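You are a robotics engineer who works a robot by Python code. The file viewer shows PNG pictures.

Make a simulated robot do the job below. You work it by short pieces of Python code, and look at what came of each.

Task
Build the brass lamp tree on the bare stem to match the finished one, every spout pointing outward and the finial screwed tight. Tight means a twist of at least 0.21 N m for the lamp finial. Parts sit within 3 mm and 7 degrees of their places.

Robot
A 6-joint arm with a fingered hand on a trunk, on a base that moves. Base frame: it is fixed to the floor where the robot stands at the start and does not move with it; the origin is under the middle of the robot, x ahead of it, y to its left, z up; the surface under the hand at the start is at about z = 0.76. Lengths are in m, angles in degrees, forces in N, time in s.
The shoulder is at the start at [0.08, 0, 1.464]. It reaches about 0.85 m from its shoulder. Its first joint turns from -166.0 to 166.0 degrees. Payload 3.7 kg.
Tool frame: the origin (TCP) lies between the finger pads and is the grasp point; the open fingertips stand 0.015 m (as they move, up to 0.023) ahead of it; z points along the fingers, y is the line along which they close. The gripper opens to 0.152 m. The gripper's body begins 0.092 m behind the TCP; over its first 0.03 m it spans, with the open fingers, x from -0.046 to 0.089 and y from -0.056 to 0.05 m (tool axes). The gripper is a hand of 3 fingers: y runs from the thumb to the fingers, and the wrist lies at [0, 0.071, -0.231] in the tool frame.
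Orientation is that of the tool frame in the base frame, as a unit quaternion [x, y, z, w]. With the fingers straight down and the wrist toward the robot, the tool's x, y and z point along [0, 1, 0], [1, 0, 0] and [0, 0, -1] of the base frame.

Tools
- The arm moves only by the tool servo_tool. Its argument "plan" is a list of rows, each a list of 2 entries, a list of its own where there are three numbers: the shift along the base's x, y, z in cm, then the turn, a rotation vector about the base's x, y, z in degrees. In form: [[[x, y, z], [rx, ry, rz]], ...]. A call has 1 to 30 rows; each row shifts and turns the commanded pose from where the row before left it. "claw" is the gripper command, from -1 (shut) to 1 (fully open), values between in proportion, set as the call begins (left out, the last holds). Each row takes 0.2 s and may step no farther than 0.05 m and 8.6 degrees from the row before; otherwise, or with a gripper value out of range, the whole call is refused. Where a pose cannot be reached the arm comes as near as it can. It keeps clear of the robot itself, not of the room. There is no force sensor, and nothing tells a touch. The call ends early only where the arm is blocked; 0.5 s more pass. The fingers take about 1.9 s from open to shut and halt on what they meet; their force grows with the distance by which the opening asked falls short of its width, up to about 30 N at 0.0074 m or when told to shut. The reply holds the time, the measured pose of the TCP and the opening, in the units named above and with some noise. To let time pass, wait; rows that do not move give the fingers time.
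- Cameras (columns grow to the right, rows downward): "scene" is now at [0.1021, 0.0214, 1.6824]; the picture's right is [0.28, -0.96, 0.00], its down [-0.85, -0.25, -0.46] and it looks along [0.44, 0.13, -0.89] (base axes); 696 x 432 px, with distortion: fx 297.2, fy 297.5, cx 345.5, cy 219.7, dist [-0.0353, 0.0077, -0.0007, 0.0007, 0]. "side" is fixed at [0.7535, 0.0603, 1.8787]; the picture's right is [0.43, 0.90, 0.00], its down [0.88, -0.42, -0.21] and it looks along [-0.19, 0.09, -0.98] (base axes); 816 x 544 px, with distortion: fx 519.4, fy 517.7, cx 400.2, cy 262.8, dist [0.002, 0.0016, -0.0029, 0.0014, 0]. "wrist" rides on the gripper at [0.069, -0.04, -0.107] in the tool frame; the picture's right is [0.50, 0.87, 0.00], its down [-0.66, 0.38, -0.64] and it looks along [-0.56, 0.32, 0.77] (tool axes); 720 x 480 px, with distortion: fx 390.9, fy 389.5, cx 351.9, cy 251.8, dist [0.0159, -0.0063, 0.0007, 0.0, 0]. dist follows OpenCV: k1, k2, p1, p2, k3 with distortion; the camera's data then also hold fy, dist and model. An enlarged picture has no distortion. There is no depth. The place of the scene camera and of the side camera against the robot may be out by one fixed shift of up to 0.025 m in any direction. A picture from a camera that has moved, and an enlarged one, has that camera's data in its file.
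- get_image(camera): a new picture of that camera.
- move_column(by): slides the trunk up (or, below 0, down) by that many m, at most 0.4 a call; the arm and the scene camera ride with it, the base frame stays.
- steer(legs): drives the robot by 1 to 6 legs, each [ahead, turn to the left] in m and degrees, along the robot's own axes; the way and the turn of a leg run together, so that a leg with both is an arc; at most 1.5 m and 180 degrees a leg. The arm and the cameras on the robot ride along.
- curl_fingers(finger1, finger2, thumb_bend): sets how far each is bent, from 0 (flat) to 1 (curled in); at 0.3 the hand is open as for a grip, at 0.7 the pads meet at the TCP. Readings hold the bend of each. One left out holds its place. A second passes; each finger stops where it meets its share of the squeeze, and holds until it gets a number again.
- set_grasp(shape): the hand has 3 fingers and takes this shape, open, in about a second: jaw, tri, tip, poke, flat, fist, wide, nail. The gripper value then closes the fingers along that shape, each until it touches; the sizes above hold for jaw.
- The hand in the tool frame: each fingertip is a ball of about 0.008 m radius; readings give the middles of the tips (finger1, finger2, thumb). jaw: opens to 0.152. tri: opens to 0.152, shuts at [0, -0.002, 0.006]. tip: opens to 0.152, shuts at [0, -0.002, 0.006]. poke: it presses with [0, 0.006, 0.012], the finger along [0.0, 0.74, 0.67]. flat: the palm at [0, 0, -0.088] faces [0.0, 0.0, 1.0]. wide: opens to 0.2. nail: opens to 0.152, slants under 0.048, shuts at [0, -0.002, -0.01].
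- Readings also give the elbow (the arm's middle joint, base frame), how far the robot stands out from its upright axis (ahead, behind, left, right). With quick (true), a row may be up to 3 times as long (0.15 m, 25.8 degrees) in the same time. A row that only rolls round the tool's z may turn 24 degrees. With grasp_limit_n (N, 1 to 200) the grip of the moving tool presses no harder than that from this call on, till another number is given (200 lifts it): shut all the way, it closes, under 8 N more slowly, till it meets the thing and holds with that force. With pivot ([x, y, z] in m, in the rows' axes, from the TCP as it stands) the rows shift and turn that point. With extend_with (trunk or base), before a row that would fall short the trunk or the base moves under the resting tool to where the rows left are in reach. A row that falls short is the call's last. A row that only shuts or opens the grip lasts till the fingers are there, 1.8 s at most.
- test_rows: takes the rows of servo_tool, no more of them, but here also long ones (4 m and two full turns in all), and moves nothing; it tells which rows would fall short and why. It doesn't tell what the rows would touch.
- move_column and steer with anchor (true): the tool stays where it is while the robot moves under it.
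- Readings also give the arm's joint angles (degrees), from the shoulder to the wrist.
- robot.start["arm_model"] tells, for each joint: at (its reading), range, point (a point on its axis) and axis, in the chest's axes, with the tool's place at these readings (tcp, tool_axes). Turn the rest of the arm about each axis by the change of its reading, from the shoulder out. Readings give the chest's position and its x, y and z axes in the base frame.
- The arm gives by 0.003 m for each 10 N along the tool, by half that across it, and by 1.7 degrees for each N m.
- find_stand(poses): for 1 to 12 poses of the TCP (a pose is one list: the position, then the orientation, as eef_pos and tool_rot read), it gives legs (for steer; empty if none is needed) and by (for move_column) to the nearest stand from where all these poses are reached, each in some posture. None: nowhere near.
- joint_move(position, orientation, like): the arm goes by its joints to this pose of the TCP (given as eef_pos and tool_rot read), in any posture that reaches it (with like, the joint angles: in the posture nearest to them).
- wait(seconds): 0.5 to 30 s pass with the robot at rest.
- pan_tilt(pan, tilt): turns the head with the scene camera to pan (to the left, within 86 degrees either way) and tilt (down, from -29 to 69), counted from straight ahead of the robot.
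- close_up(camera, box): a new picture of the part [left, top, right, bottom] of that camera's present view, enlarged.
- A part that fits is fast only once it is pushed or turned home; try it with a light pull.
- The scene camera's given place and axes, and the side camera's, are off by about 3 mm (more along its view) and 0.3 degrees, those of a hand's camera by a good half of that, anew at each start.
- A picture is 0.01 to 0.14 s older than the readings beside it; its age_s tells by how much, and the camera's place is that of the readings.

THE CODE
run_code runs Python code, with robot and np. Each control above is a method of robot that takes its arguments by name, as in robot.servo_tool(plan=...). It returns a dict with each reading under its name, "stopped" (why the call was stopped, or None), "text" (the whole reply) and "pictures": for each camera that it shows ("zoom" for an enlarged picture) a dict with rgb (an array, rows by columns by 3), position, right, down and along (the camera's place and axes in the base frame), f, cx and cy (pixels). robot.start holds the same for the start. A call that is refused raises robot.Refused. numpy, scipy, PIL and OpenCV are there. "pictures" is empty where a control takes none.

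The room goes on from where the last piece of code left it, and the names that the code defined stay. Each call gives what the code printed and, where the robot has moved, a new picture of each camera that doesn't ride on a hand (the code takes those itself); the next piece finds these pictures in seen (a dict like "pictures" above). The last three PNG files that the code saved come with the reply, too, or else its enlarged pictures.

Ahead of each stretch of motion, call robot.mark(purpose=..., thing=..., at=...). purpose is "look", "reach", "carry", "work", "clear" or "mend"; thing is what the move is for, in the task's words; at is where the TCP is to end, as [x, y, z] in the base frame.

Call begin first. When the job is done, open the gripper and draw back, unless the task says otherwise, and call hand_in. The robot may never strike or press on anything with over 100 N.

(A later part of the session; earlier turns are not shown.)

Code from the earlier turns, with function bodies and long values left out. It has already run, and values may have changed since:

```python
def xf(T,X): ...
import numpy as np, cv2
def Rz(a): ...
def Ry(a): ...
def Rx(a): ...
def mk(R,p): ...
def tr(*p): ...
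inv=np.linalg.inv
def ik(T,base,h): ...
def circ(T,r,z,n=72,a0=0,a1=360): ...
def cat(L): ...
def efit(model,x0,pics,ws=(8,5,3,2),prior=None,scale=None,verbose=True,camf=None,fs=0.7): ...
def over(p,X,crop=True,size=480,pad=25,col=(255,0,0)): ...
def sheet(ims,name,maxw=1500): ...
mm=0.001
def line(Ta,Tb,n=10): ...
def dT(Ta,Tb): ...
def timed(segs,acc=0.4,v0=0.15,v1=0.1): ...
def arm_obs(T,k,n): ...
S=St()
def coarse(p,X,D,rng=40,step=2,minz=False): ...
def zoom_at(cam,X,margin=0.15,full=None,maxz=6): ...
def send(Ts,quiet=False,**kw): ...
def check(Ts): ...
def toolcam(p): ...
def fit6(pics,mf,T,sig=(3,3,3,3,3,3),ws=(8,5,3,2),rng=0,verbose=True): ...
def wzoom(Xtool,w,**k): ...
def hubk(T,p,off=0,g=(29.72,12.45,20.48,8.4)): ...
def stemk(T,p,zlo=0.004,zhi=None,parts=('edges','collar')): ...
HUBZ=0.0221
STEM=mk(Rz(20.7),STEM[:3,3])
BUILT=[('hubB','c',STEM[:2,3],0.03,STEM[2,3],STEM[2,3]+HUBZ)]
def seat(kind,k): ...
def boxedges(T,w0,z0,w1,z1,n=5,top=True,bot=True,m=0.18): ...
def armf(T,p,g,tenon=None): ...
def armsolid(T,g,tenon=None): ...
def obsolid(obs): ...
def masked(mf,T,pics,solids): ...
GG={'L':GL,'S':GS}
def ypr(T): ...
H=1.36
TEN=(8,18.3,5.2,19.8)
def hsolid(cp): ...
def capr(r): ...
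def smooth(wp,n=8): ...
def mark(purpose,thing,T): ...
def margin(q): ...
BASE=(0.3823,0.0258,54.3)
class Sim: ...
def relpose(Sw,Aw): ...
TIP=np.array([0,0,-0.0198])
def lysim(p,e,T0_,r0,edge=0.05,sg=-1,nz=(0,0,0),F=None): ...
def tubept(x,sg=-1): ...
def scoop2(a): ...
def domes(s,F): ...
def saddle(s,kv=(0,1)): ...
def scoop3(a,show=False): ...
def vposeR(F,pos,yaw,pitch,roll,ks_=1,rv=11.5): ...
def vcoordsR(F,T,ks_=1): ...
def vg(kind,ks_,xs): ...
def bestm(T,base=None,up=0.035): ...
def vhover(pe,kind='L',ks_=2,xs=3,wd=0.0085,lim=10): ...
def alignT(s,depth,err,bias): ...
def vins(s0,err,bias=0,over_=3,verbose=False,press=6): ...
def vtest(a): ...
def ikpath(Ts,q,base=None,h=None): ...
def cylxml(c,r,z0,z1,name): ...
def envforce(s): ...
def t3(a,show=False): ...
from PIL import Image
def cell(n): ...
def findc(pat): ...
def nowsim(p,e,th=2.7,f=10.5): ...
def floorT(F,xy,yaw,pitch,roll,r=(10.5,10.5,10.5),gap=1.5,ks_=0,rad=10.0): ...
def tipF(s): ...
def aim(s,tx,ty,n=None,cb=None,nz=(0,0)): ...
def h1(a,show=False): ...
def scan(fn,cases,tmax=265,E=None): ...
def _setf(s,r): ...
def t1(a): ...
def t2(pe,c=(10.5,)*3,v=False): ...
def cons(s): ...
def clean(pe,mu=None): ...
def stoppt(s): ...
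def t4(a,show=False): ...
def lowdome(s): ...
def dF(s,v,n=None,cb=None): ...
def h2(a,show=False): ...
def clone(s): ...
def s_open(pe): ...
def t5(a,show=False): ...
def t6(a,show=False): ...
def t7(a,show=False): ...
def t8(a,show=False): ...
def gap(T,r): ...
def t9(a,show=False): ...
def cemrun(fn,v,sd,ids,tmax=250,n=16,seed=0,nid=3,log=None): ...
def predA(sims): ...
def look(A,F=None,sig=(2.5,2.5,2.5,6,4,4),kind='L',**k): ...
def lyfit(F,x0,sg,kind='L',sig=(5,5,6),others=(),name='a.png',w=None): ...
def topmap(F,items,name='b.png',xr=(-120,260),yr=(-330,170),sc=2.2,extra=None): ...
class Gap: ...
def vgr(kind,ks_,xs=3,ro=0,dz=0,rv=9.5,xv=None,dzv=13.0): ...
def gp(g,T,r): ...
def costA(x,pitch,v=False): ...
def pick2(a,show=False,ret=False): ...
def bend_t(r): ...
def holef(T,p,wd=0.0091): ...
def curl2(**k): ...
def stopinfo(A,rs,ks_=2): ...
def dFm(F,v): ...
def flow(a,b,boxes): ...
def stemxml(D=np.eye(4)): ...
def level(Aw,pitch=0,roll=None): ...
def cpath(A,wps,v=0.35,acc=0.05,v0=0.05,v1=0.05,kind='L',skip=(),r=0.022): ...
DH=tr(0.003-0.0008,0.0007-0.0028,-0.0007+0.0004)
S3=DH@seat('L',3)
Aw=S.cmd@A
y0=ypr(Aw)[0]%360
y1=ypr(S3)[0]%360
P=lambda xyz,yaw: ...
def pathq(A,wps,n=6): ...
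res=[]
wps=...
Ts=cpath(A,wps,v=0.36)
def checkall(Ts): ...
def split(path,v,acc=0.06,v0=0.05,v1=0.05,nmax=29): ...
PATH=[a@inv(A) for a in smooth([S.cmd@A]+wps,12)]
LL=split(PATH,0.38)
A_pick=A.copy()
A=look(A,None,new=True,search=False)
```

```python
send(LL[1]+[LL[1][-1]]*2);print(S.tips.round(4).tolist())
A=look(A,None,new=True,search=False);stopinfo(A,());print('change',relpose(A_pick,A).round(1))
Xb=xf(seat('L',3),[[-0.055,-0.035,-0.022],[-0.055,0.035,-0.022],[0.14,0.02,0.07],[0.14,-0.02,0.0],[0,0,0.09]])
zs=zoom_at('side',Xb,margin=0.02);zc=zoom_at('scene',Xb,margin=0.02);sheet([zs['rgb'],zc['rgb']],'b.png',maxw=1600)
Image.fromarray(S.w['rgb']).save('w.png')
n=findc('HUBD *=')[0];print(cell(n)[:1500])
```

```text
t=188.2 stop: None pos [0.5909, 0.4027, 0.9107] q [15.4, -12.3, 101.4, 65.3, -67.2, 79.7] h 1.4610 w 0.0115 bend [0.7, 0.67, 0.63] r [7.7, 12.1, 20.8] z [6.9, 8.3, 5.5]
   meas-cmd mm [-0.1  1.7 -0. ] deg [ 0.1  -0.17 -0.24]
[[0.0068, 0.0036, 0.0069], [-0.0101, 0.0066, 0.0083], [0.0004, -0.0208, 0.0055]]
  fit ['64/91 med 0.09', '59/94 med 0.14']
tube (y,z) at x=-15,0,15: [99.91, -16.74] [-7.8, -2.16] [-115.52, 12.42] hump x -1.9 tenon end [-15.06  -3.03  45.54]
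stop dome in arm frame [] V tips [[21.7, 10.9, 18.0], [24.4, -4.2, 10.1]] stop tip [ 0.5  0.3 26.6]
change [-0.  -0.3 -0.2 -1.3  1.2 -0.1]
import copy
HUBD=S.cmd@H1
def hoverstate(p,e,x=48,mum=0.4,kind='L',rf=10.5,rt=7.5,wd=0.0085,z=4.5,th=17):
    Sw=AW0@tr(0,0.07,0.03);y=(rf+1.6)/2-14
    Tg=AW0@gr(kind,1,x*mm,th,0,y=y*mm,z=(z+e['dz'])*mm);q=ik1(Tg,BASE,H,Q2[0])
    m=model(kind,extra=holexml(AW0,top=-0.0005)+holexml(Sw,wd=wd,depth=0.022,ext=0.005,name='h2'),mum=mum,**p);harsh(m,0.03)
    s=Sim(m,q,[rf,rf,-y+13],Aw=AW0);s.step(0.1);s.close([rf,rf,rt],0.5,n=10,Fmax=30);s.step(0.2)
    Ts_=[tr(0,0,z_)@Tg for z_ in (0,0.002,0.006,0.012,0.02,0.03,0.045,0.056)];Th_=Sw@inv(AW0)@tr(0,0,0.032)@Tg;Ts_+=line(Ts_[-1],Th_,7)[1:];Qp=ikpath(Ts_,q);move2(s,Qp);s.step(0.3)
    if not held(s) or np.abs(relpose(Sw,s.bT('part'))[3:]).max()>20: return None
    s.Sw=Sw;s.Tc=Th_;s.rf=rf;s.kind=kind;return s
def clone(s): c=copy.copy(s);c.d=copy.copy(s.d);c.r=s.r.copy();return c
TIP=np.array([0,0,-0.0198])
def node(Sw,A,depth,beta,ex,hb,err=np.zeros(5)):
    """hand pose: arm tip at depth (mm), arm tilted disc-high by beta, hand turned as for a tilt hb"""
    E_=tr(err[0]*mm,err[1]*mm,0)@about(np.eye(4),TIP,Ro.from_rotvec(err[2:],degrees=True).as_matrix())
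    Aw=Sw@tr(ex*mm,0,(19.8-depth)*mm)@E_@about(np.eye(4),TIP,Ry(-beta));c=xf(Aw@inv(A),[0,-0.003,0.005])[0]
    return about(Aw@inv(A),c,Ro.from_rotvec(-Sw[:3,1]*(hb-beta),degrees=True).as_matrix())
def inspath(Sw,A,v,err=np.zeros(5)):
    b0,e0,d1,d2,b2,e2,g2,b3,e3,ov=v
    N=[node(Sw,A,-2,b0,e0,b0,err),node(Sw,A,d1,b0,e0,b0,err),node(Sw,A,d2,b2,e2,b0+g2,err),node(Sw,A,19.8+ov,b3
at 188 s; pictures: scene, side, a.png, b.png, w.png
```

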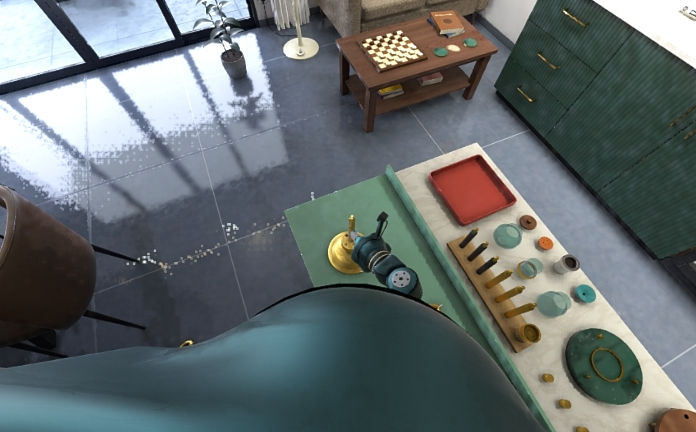

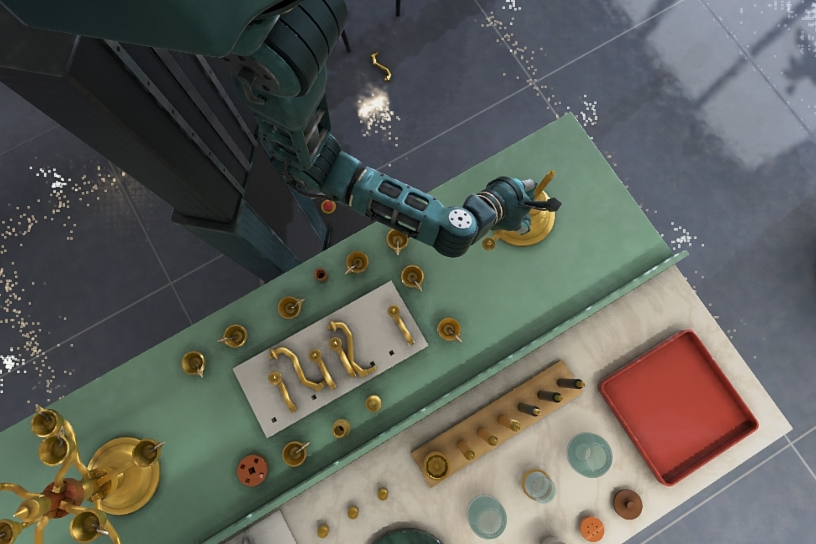

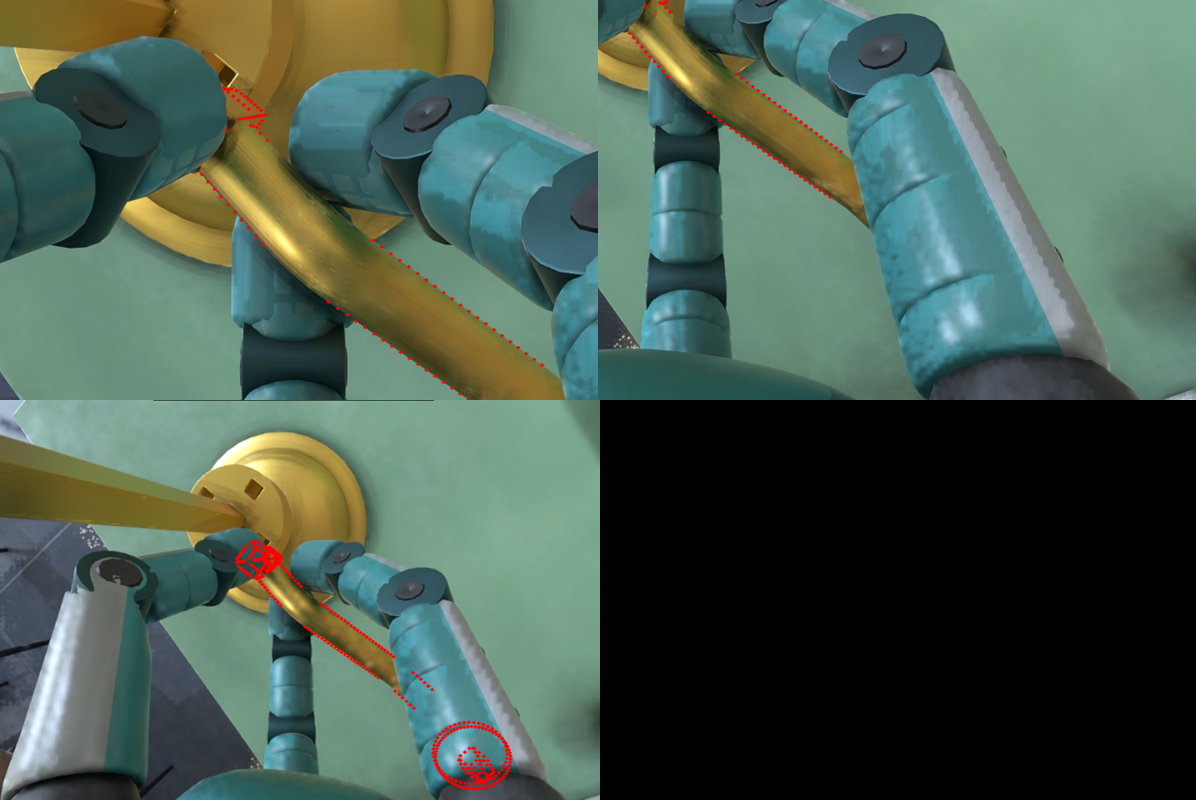

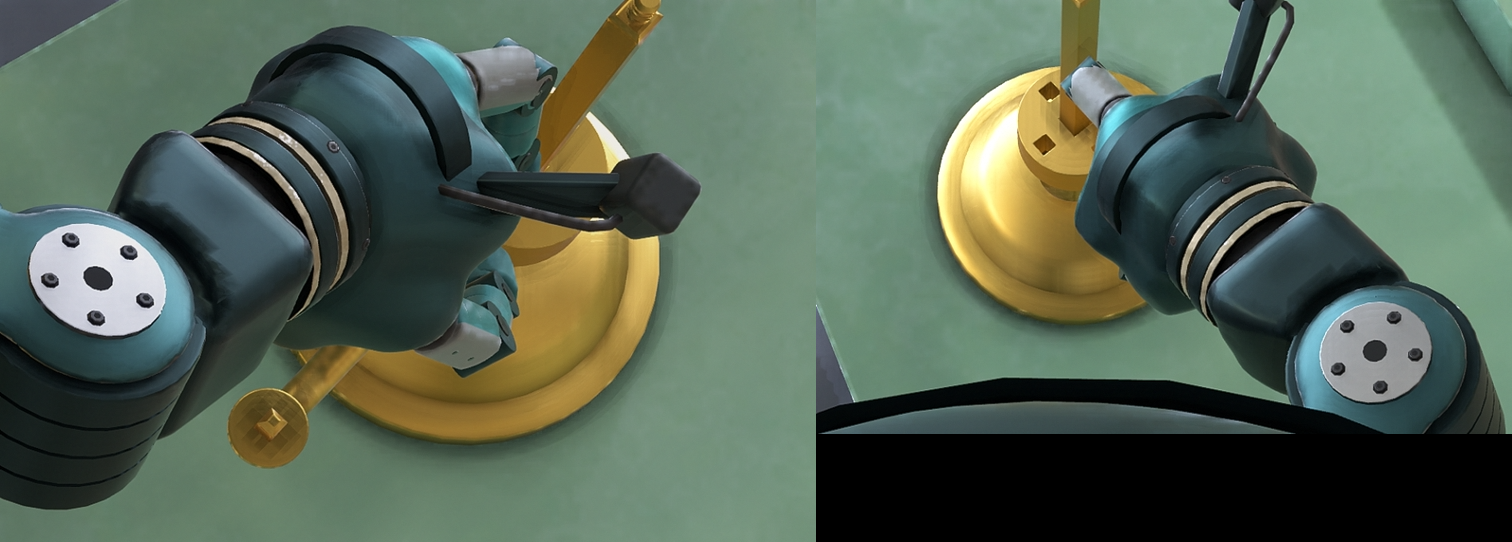

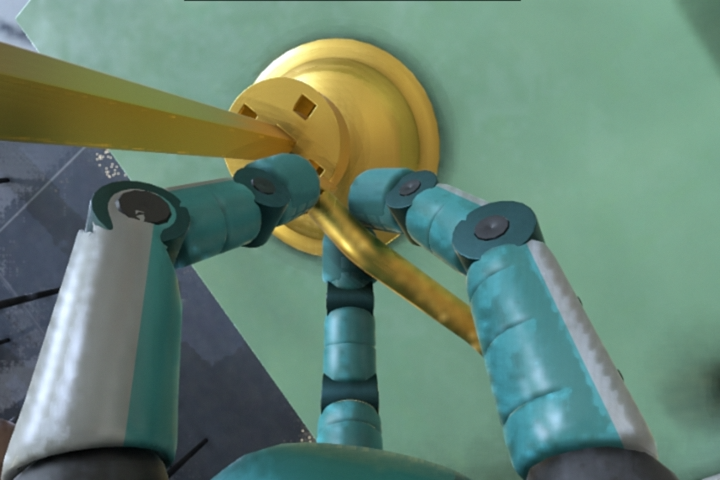

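```python
HUBT=STEM@tr(0,0,HUBZ)
def hubfit(D,A,kind='L',top=None,off=0,zlo=None,zhi=0.10,extra=(),name='b.png',rng=12):
    """D: map-to-command shift guess; returns the measured one"""
    Ti=inv(S.cmd);w=robot.get_image(camera='wrist')['pictures']['wrist'];top=HUBZ if top is None else top;Ht=Ti@D@STEM@tr(0,0,top)
    zz=[wzoom(xf(Ht,np.array([[-.03,-.03,0],[.03,.03,0],[-.03,.03,0],[.03,-.03,0]])*0.8),w),toolcam(w)]
    def m0(T,p):
        st=stemk(T@tr(0,0,-top),p,(top+0.004) if zlo is None else zlo,zhi,('edges',))
        return st if 'dist' in p and p is zz[1] else cat([hubk(T,p,off),st])
    sol_=[hsolid(capr(np.clip(S.rt*1000,6.5,84))),obsolid([('s','b',Ht@tr(0,0,0.07),np.array([.0055,.0055,.07]))])]+([armsolid(A,GG[kind],TEN)] if A is not None else [])+[armsolid(Ti@D@T_,GG[k_]) for T_,k_ in extra]
    mf=masked(m0,Ht,zz,sol_);H1,sd=fit6(zz,mf,Ht,sig=(3,3,3,0.7,0.7,0.7),rng=rng,ws=(8,5,3,2))
    if name: sheet([over(p,mf(H1,p)[0],crop=False,size=440) for p in zz],name)
    D1=S.cmd@H1@tr(0,0,-top)@inv(STEM);c=xf(STEM,[0,0,top])[0];print('hub shift',((xf(D1,c)[0]-c)*1000).round(2),dT(np.eye(4),D1)[1].round(2),'sd',sd.round(2));return D1
DH=hubfit(DH,A)
def rel(Sw,A): X=inv(Sw)@S.cmd@A;print('tip',(xf(X,TIP)[0]*1000).round(2),'yaw pitch roll',ypr(X),'world pitch roll',ypr(S.cmd@A)[1:]);return X
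X=rel(DH@seat('L',3),A)
```

```text
fit ['150/165 med 0.28', '65/65 med 0.26']
hub shift [ 0.98  0.16 -0.73] [ 0.11 -0.13  0.38] sd [0.04 0.12 0.31 0.2  0.09 0.11]
tip [12.1  -0.65  8.48] yaw pitch roll [-0.5  1.1 -1.5] world pitch roll [ 1.2 -1.3]
at 188 s; pictures: b.png
```

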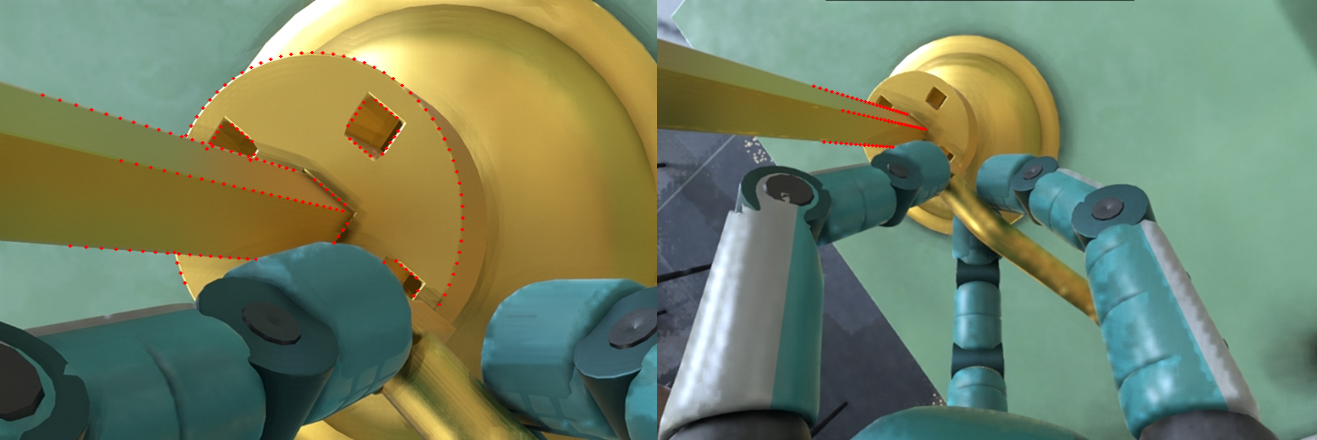

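```python
def endf(T,p,g):
    L_,zd,rd,td,wb,hb,rt,z0,x1,z1,x2,z2,x3,z3,wp,h1,wp2,h2=np.array(g)*mm;Td=T@tr(L_,0,zd)
    return cat([circ(Td,rd-0.0001,0,64)]+boxedges(Td,wp,0,wp,h1,3,bot=False)+boxedges(Td,wp,h1,wp2,h2,3,bot=False))
def sideend(Am,kind='L',name='b.png',cam='side'):
    g=GG[kind];c=xf(Am,[g[0]*mm,0,0.034])[0];z=zoom_at(cam,c+np.array([[.03,.03,0],[-.03,-.03,0]]));mf=lambda T,p:endf(T,p,g)
    e1,e2=z['right'],z['down'];T0=tr(coarse(z,*mf(Am,z),rng=25))@Am
    x,sd=efit(lambda x,p:mf(tr((x[0]*e1+x[1]*e2)*mm)@T0,p),[0,0],[z],ws=(5,3,2));T1=tr((x[0]*e1+x[1]*e2)*mm)@T0
    d=T1[:3,3]-Am[:3,3];ray=c-z['position'];d=d-ray*d[2]/ray[2];print('disc seen off by (arm x,y at the same height)',(Am[:3,:3].T@d*1000).round(2),'ray',(Am[:3,:3].T@ray/-ray[2]).round(2))
    if name: sheet([over(z,mf(T1,z)[0],size=400),over(z,armf(Am,z,g)[0],crop=False,size=400)],name)
    return d
d=sideend(inv(DH)@S.cmd@A)
```

```text
fit ['104/108 med 0.42']
disc seen off by (arm x,y at the same height) [0.52 1.05 0.04] ray [-0.28 -0.02 -1.01]
at 188 s; pictures: b.png
```

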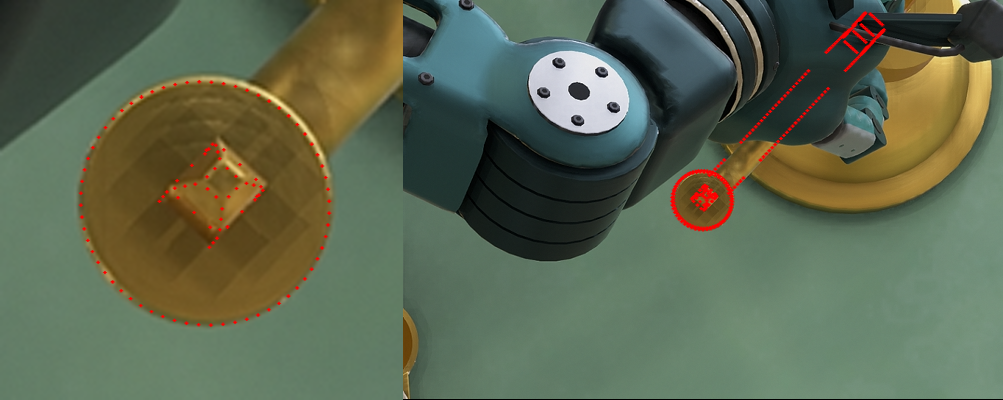

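```python
def target(Sw,A,z,x=0,y=0,yaw=0,pitch=0,roll=0): return Sw@tr(x*mm,y*mm,z*mm)@mk(Rz(yaw)@Ry(pitch)@Rx(roll),[0,0,0])@tr(*-TIP)@inv(A)
Sw=DH@seat('L',3);T=target(Sw,A,2.5,yaw=-0.3,pitch=0.4)
send(timed([(smooth([S.cmd,target(Sw,A,5.0,x=4,yaw=-0.3,pitch=0.6,roll=-0.4),T],6),0.08)],acc=0.04,v0=0.04,v1=0.02)+[T]*2);print(S.tips.round(4).tolist())
A=look(A,None,search=False);print('change',relpose(A_pick,A).round(1));DH=hubfit(DH,A);Sw=DH@seat('L',3);X=rel(Sw,A)
```

```text
t=189.7 stop: None pos [0.586, 0.4127, 0.9049] q [12.0, -12.3, 100.1, 64.8, -63.1, 78.6] h 1.4610 w 0.0115 bend [0.7, 0.67, 0.63] r [7.7, 12.3, 20.8] z [6.9, 7.9, 5.5]
   meas-cmd mm [-0.1  0.1 -0.2] deg [ 0.21 -0.09 -0.05]
[[0.0068, 0.0036, 0.0069], [-0.01, 0.0072, 0.0079], [0.0004, -0.0208, 0.0055]]
  fit ['68/90 med 0.14', '57/92 med 0.18']
tube (y,z) at x=-15,0,15: [99.13, -16.87] [-7.37, -2.31] [-113.86, 12.26] hump x -1.9 tenon end [-14.96  -3.07  45.47]
change [-0.1 -0.3 -0.1 -1.3  1.1 -0.2]
  fit ['121/143 med 0.27', '44/48 med 0.25']
hub shift [ 0.6   1.43 -0.55] [-0.19  0.06  0.15] sd [0.04 0.08 0.25 0.28 0.13 0.12]
tip [1.32 0.06 2.35] yaw pitch roll [-0.2  0.6  0.3] world pitch roll [0.4 0.2]
at 190 s; pictures: scene, side, a.png, b.png
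```

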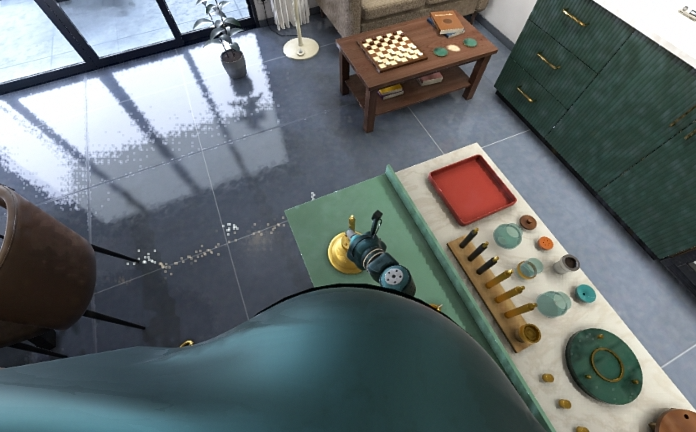

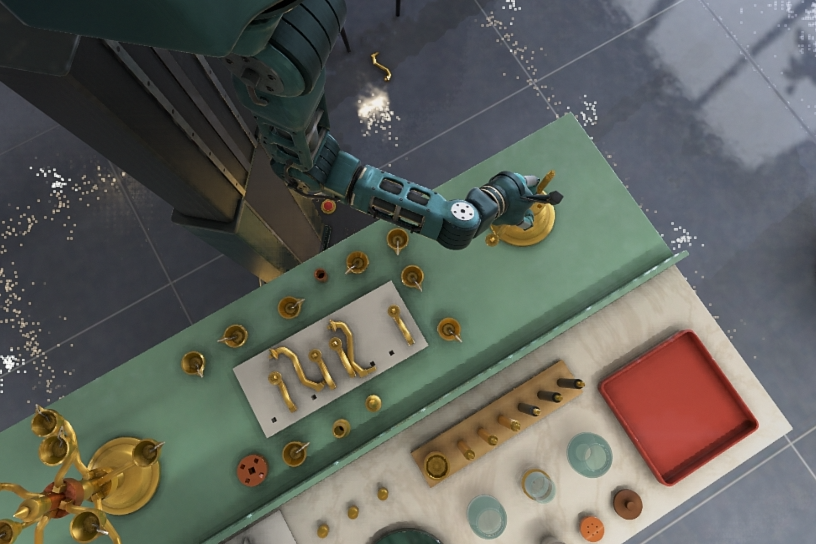

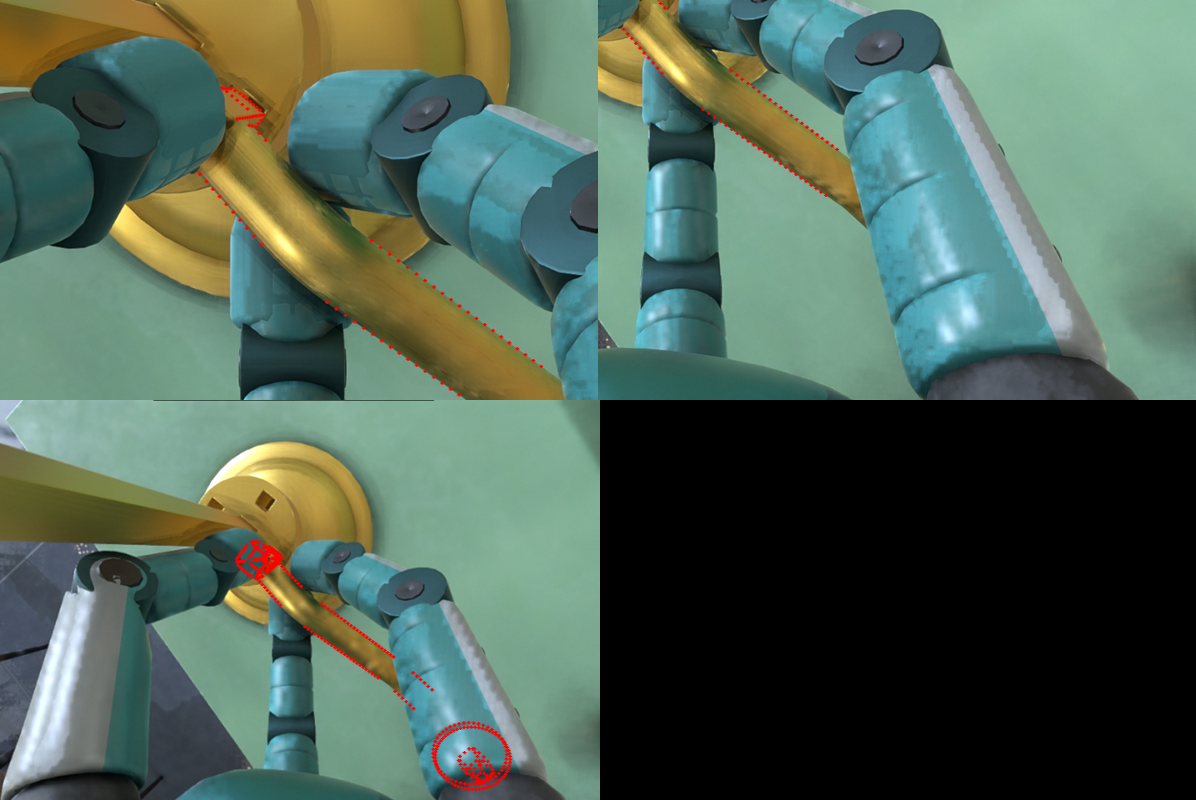

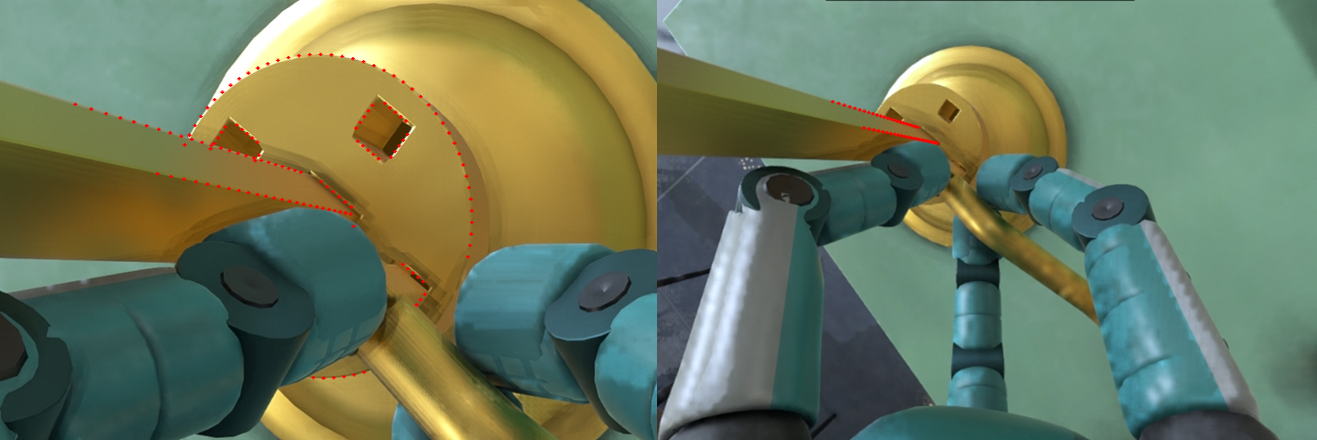

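```python
T1=target(Sw,A,1.5,x=-0.1,yaw=-0.3,pitch=0.4,roll=0.2);T2=target(Sw,A,-6,x=-0.1,yaw=-0.3,pitch=0.4,roll=0.2)
send(line(S.cmd,T1,2)+line(T1,T2,6)[1:]+[T2]*2);print(S.tips.round(4).tolist())
A=look(A,None,search=False);print('change',relpose(A_pick,A).round(1));stopinfo(A,());DH=hubfit(DH,A);Sw=DH@seat('L',3);X=rel(Sw,A)
```

```text
t=191.8 stop: None pos [0.5856, 0.4146, 0.8963] q [11.4, -11.7, 97.8, 65.2, -62.1, 77.6] h 1.4610 w 0.0115 bend [0.7, 0.67, 0.63] r [7.7, 12.3, 20.8] z [6.9, 7.9, 5.5]
   meas-cmd mm [ 0.1  0.6 -0.5] deg [-0.01  0.03  0.05]
[[0.0068, 0.0036, 0.0069], [-0.01, 0.0072, 0.0079], [0.0004, -0.0208, 0.0055]]
  fit ['70/91 med 0.16', '58/94 med 0.21']
tube (y,z) at x=-15,0,15: [98.1, -16.49] [-6.91, -2.56] [-111.93, 11.36] hump x -1.8 tenon end [-15.08  -3.15  45.23]
change [ 0.1 -0.4  0.1 -1.5  1.4 -0.1]
stop dome in arm frame [] V tips [[21.5, 10.9, 17.8], [25.0, -4.0, 10.0]] stop tip [ 0.3  0.3 26.3]
  fit ['126/143 med 0.31', '46/49 med 0.23']
hub shift [1.12 1.33 0.33] [-0.03 -0.24  0.1 ] sd [0.04 0.08 0.23 0.21 0.11 0.11]
tip [-0.33 -0.67 -6.66] yaw pitch roll [-0.2  0.6 -0.4] world pitch roll [ 0.5 -0.2]
at 192 s; pictures: scene, side, a.png, b.png
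```

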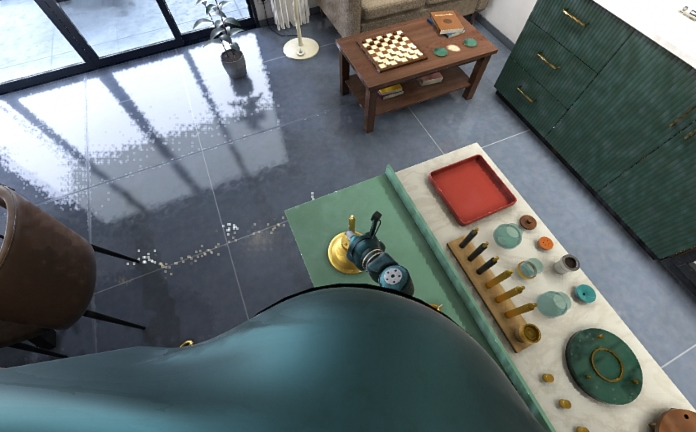

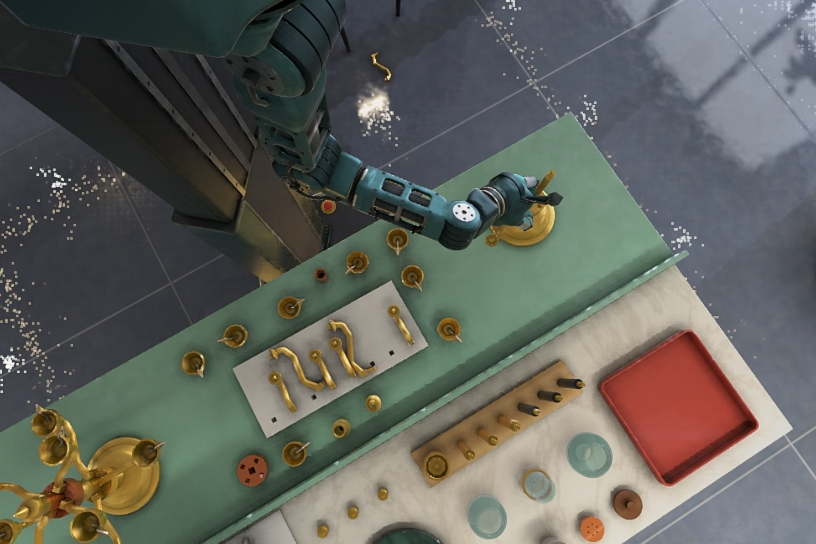

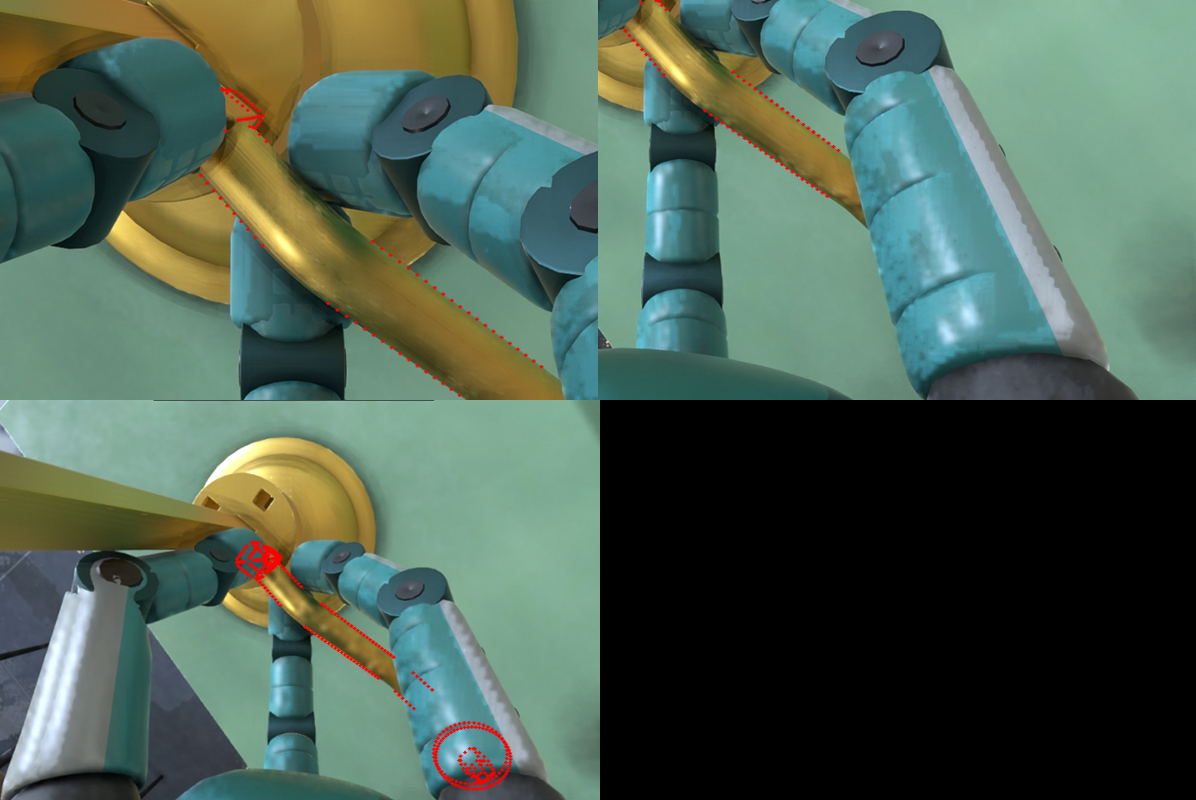

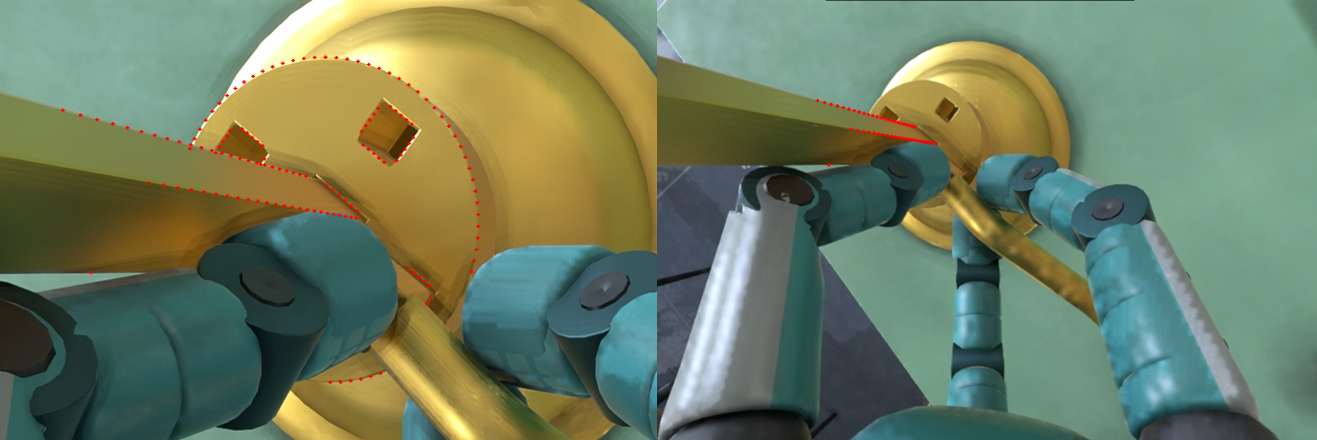

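```python
T2=dFm(Sw,[0,0.3,-15.5])@S.cmd
send(line(S.cmd,T2,8)+[T2]*2);print(S.tips.round(4).tolist())
A=look(inv(S.cmd)@Sw,None,search=False);print('change',relpose(A_pick,A).round(1));stopinfo(A,());DH=hubfit(DH,A);Sw=DH@seat('L',3);X=rel(Sw,A)
```

```text
t=193.9 stop: None pos [0.5858, 0.4158, 0.8819] q [11.2, -11.2, 94.2, 66.7, -60.5, 74.4] h 1.4610 w 0.0114 bend [0.7, 0.67, 0.63] r [7.7, 12.3, 20.8] z [6.9, 7.9, 5.5]
   meas-cmd mm [-0.1  1.7  0.6] deg [ 0.14 -0.02 -0.07]
[[0.0068, 0.0036, 0.0069], [-0.01, 0.0072, 0.0079], [0.0004, -0.0208, 0.0055]]
  fit ['67/89 med 0.32', '66/91 med 0.26']
tube (y,z) at x=-15,0,15: [92.81, -15.07] [-2.62, -3.79] [-98.05, 7.49] hump x -1.4 tenon end [-15.4   -4.07  44.25]
change [ 0.  -0.6  1.2 -3.   2.4 -0.2]
stop dome in arm frame [] V tips [[21.3, 10.8, 17.3], [24.9, -4.0, 9.2]] stop tip [-0.1 -0.1 25.3]
  fit ['130/145 med 0.30', '53/53 med 0.23']
hub shift [ 1.66  0.97 -1.1 ] [-0.07 -0.12  0.18] sd [0.04 0.07 0.21 0.15 0.08 0.13]
tip [ -1.26  -1.46 -19.62] yaw pitch roll [-0.4  1.6 -1.7] world pitch roll [ 1.5 -1.6]
at 194 s; pictures: scene, side, a.png, b.png
```

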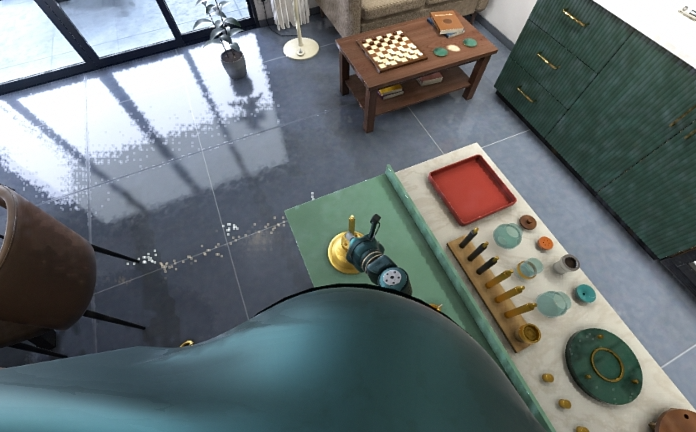

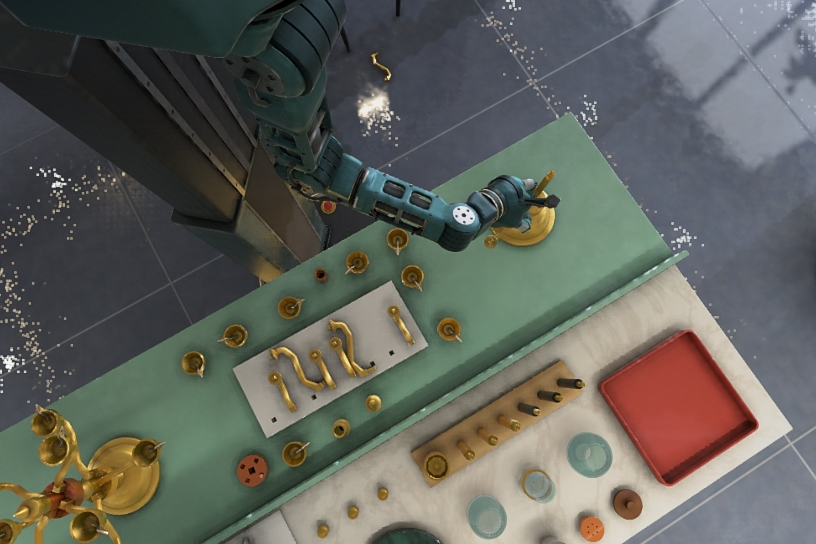

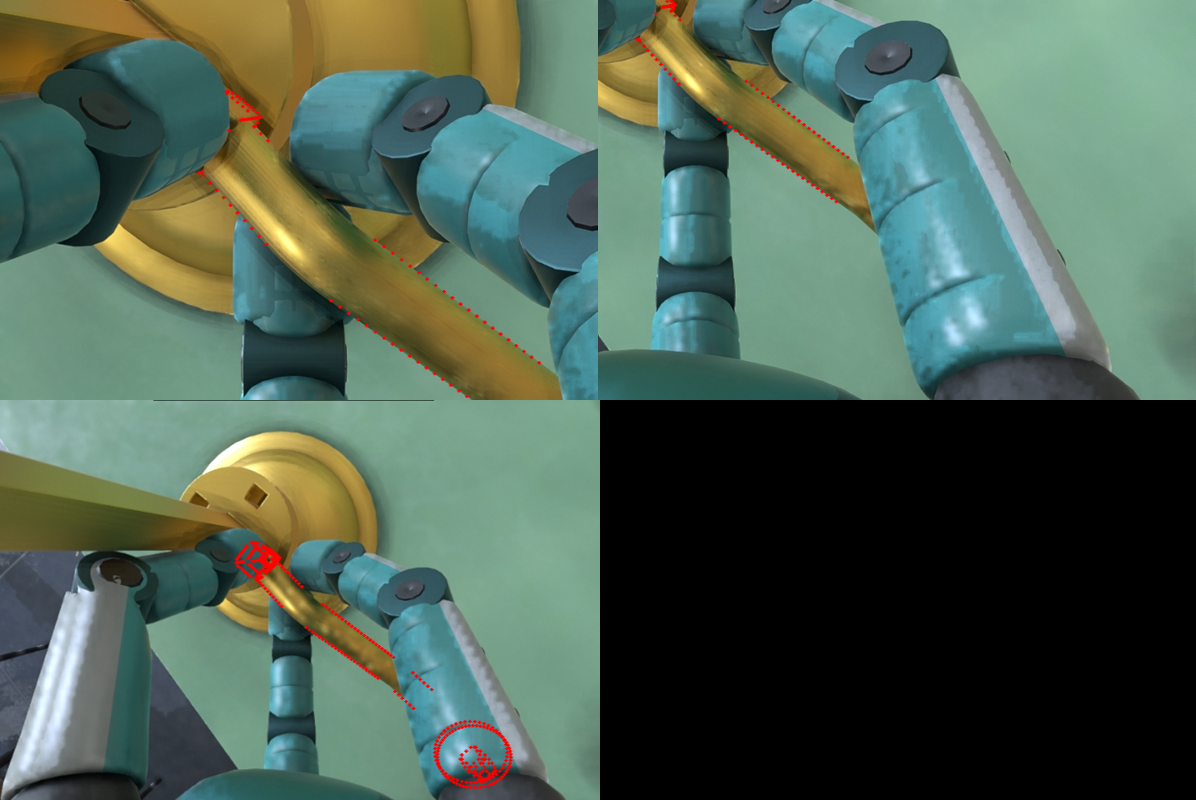

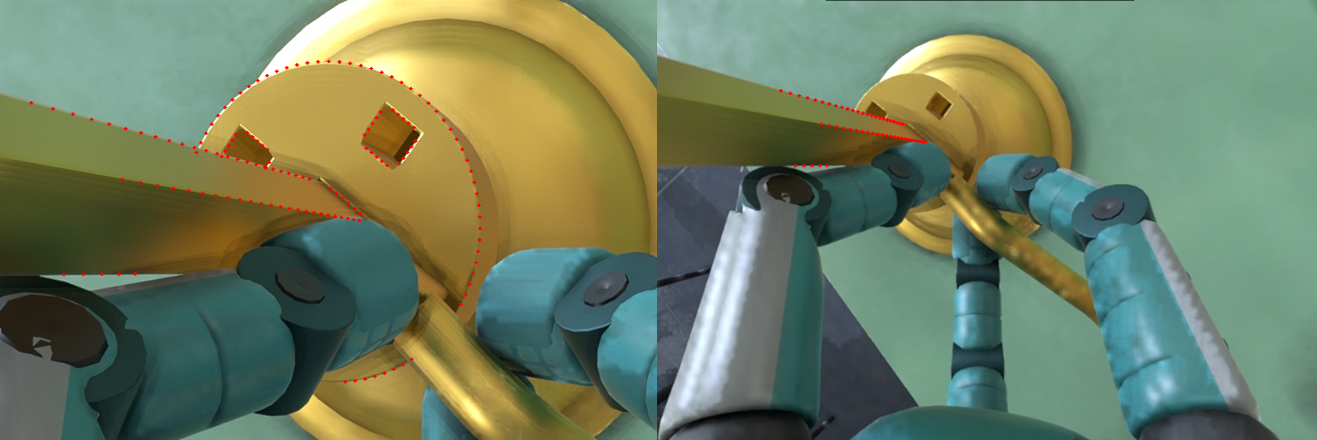

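```python
mark('work','long arm',dFm(Sw,[0,0,-2])@S.cmd)
T2=dFm(Sw,[0,0,-2.0])@S.cmd;send(line(S.cmd,T2,2)+[T2]);print(S.tips.round(4).tolist())
Tc_=dFm(Sw,[12,0,42])@S.cmd;mark('clear','long arm',Tc_)
curl2(finger1=bend_t(23),finger2=bend_t(23),thumb_bend=bend_t(21.3))
send(timed([(smooth([S.cmd,dFm(Sw,[1,0,12])@S.cmd,Tc_],6),0.25)],acc=0.1,v0=0.08,v1=0.08)+[Tc_])
DH=hubfit(DH,None,extra=[(seat('L',3),'L')]);Sw=DH@seat('L',3);A=look(inv(S.cmd)@Sw,None,search=False,tenon=None);X=rel(Sw,A)
BUILT+=arm_obs(seat('L',3),'L','L3')
```

```text
t=195.0 stop: None pos [0.5854, 0.415, 0.8809] q [11.4, -11.2, 93.8, 67.0, -60.6, 74.0] h 1.4604 w 0.013 bend [0.7, 0.68, 0.62] r [9.6, 12.0, 22.2] z [6.5, 6.4, 6.7]
   meas-cmd mm [-0.5  0.9  1.6] deg [ 0.11  0.09 -0.04]
[[0.0079, 0.0055, 0.0065], [-0.0104, 0.0059, 0.0064], [-0.0001, -0.0222, 0.0067]]
t=196.3 stop: None pos [0.586, 0.4155, 0.8811] q [11.4, -11.0, 93.6, 67.0, -60.6, 73.9] h 1.4604 w 0.0206 bend [0.65, 0.63, 0.61] r [18.7, 21.0, 23.0] z [5.3, 6.6, 5.4]
[[0.0162, 0.0093, 0.0053], [-0.0176, 0.0115, 0.0066], [0.0002, -0.023, 0.0054]] meas-cmd [0.1 1.4 1.8]
t=197.7 stop: None pos [0.5892, 0.4033, 0.9211] q [14.0, -13.1, 104.6, 63.2, -66.8, 81.8] h 1.4596 w 0.0238 bend [0.62, 0.62, 0.63] r [22.4, 23.5, 21.7] z [5.6, 7.2, 5.5]
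   meas-cmd mm [-0.9  0.3 -0.2] deg [-0.13 -0.02  0.15]
  fit ['141/154 med 0.29', '59/62 med 0.23']
hub shift [ 2.32  0.92 -0.33] [0.23 0.08 0.35] sd [0.04 0.11 0.33 0.21 0.09 0.13]
  fit ['77/100 med 0.37', '98/108 med 0.41']
tube (y,z) at x=-15,0,15: [28.23, 30.81] [-72.75, 41.47] [-173.73, 52.14] hump x -12.6 tenon end [-25.46   1.6   81.85]
tip [ -0.24  -0.03 -18.04] yaw pitch roll [-0.4  1.8  0. ] world pitch roll [2. 0.]
at 198 s; pictures: scene, side, b.png, a.png
```

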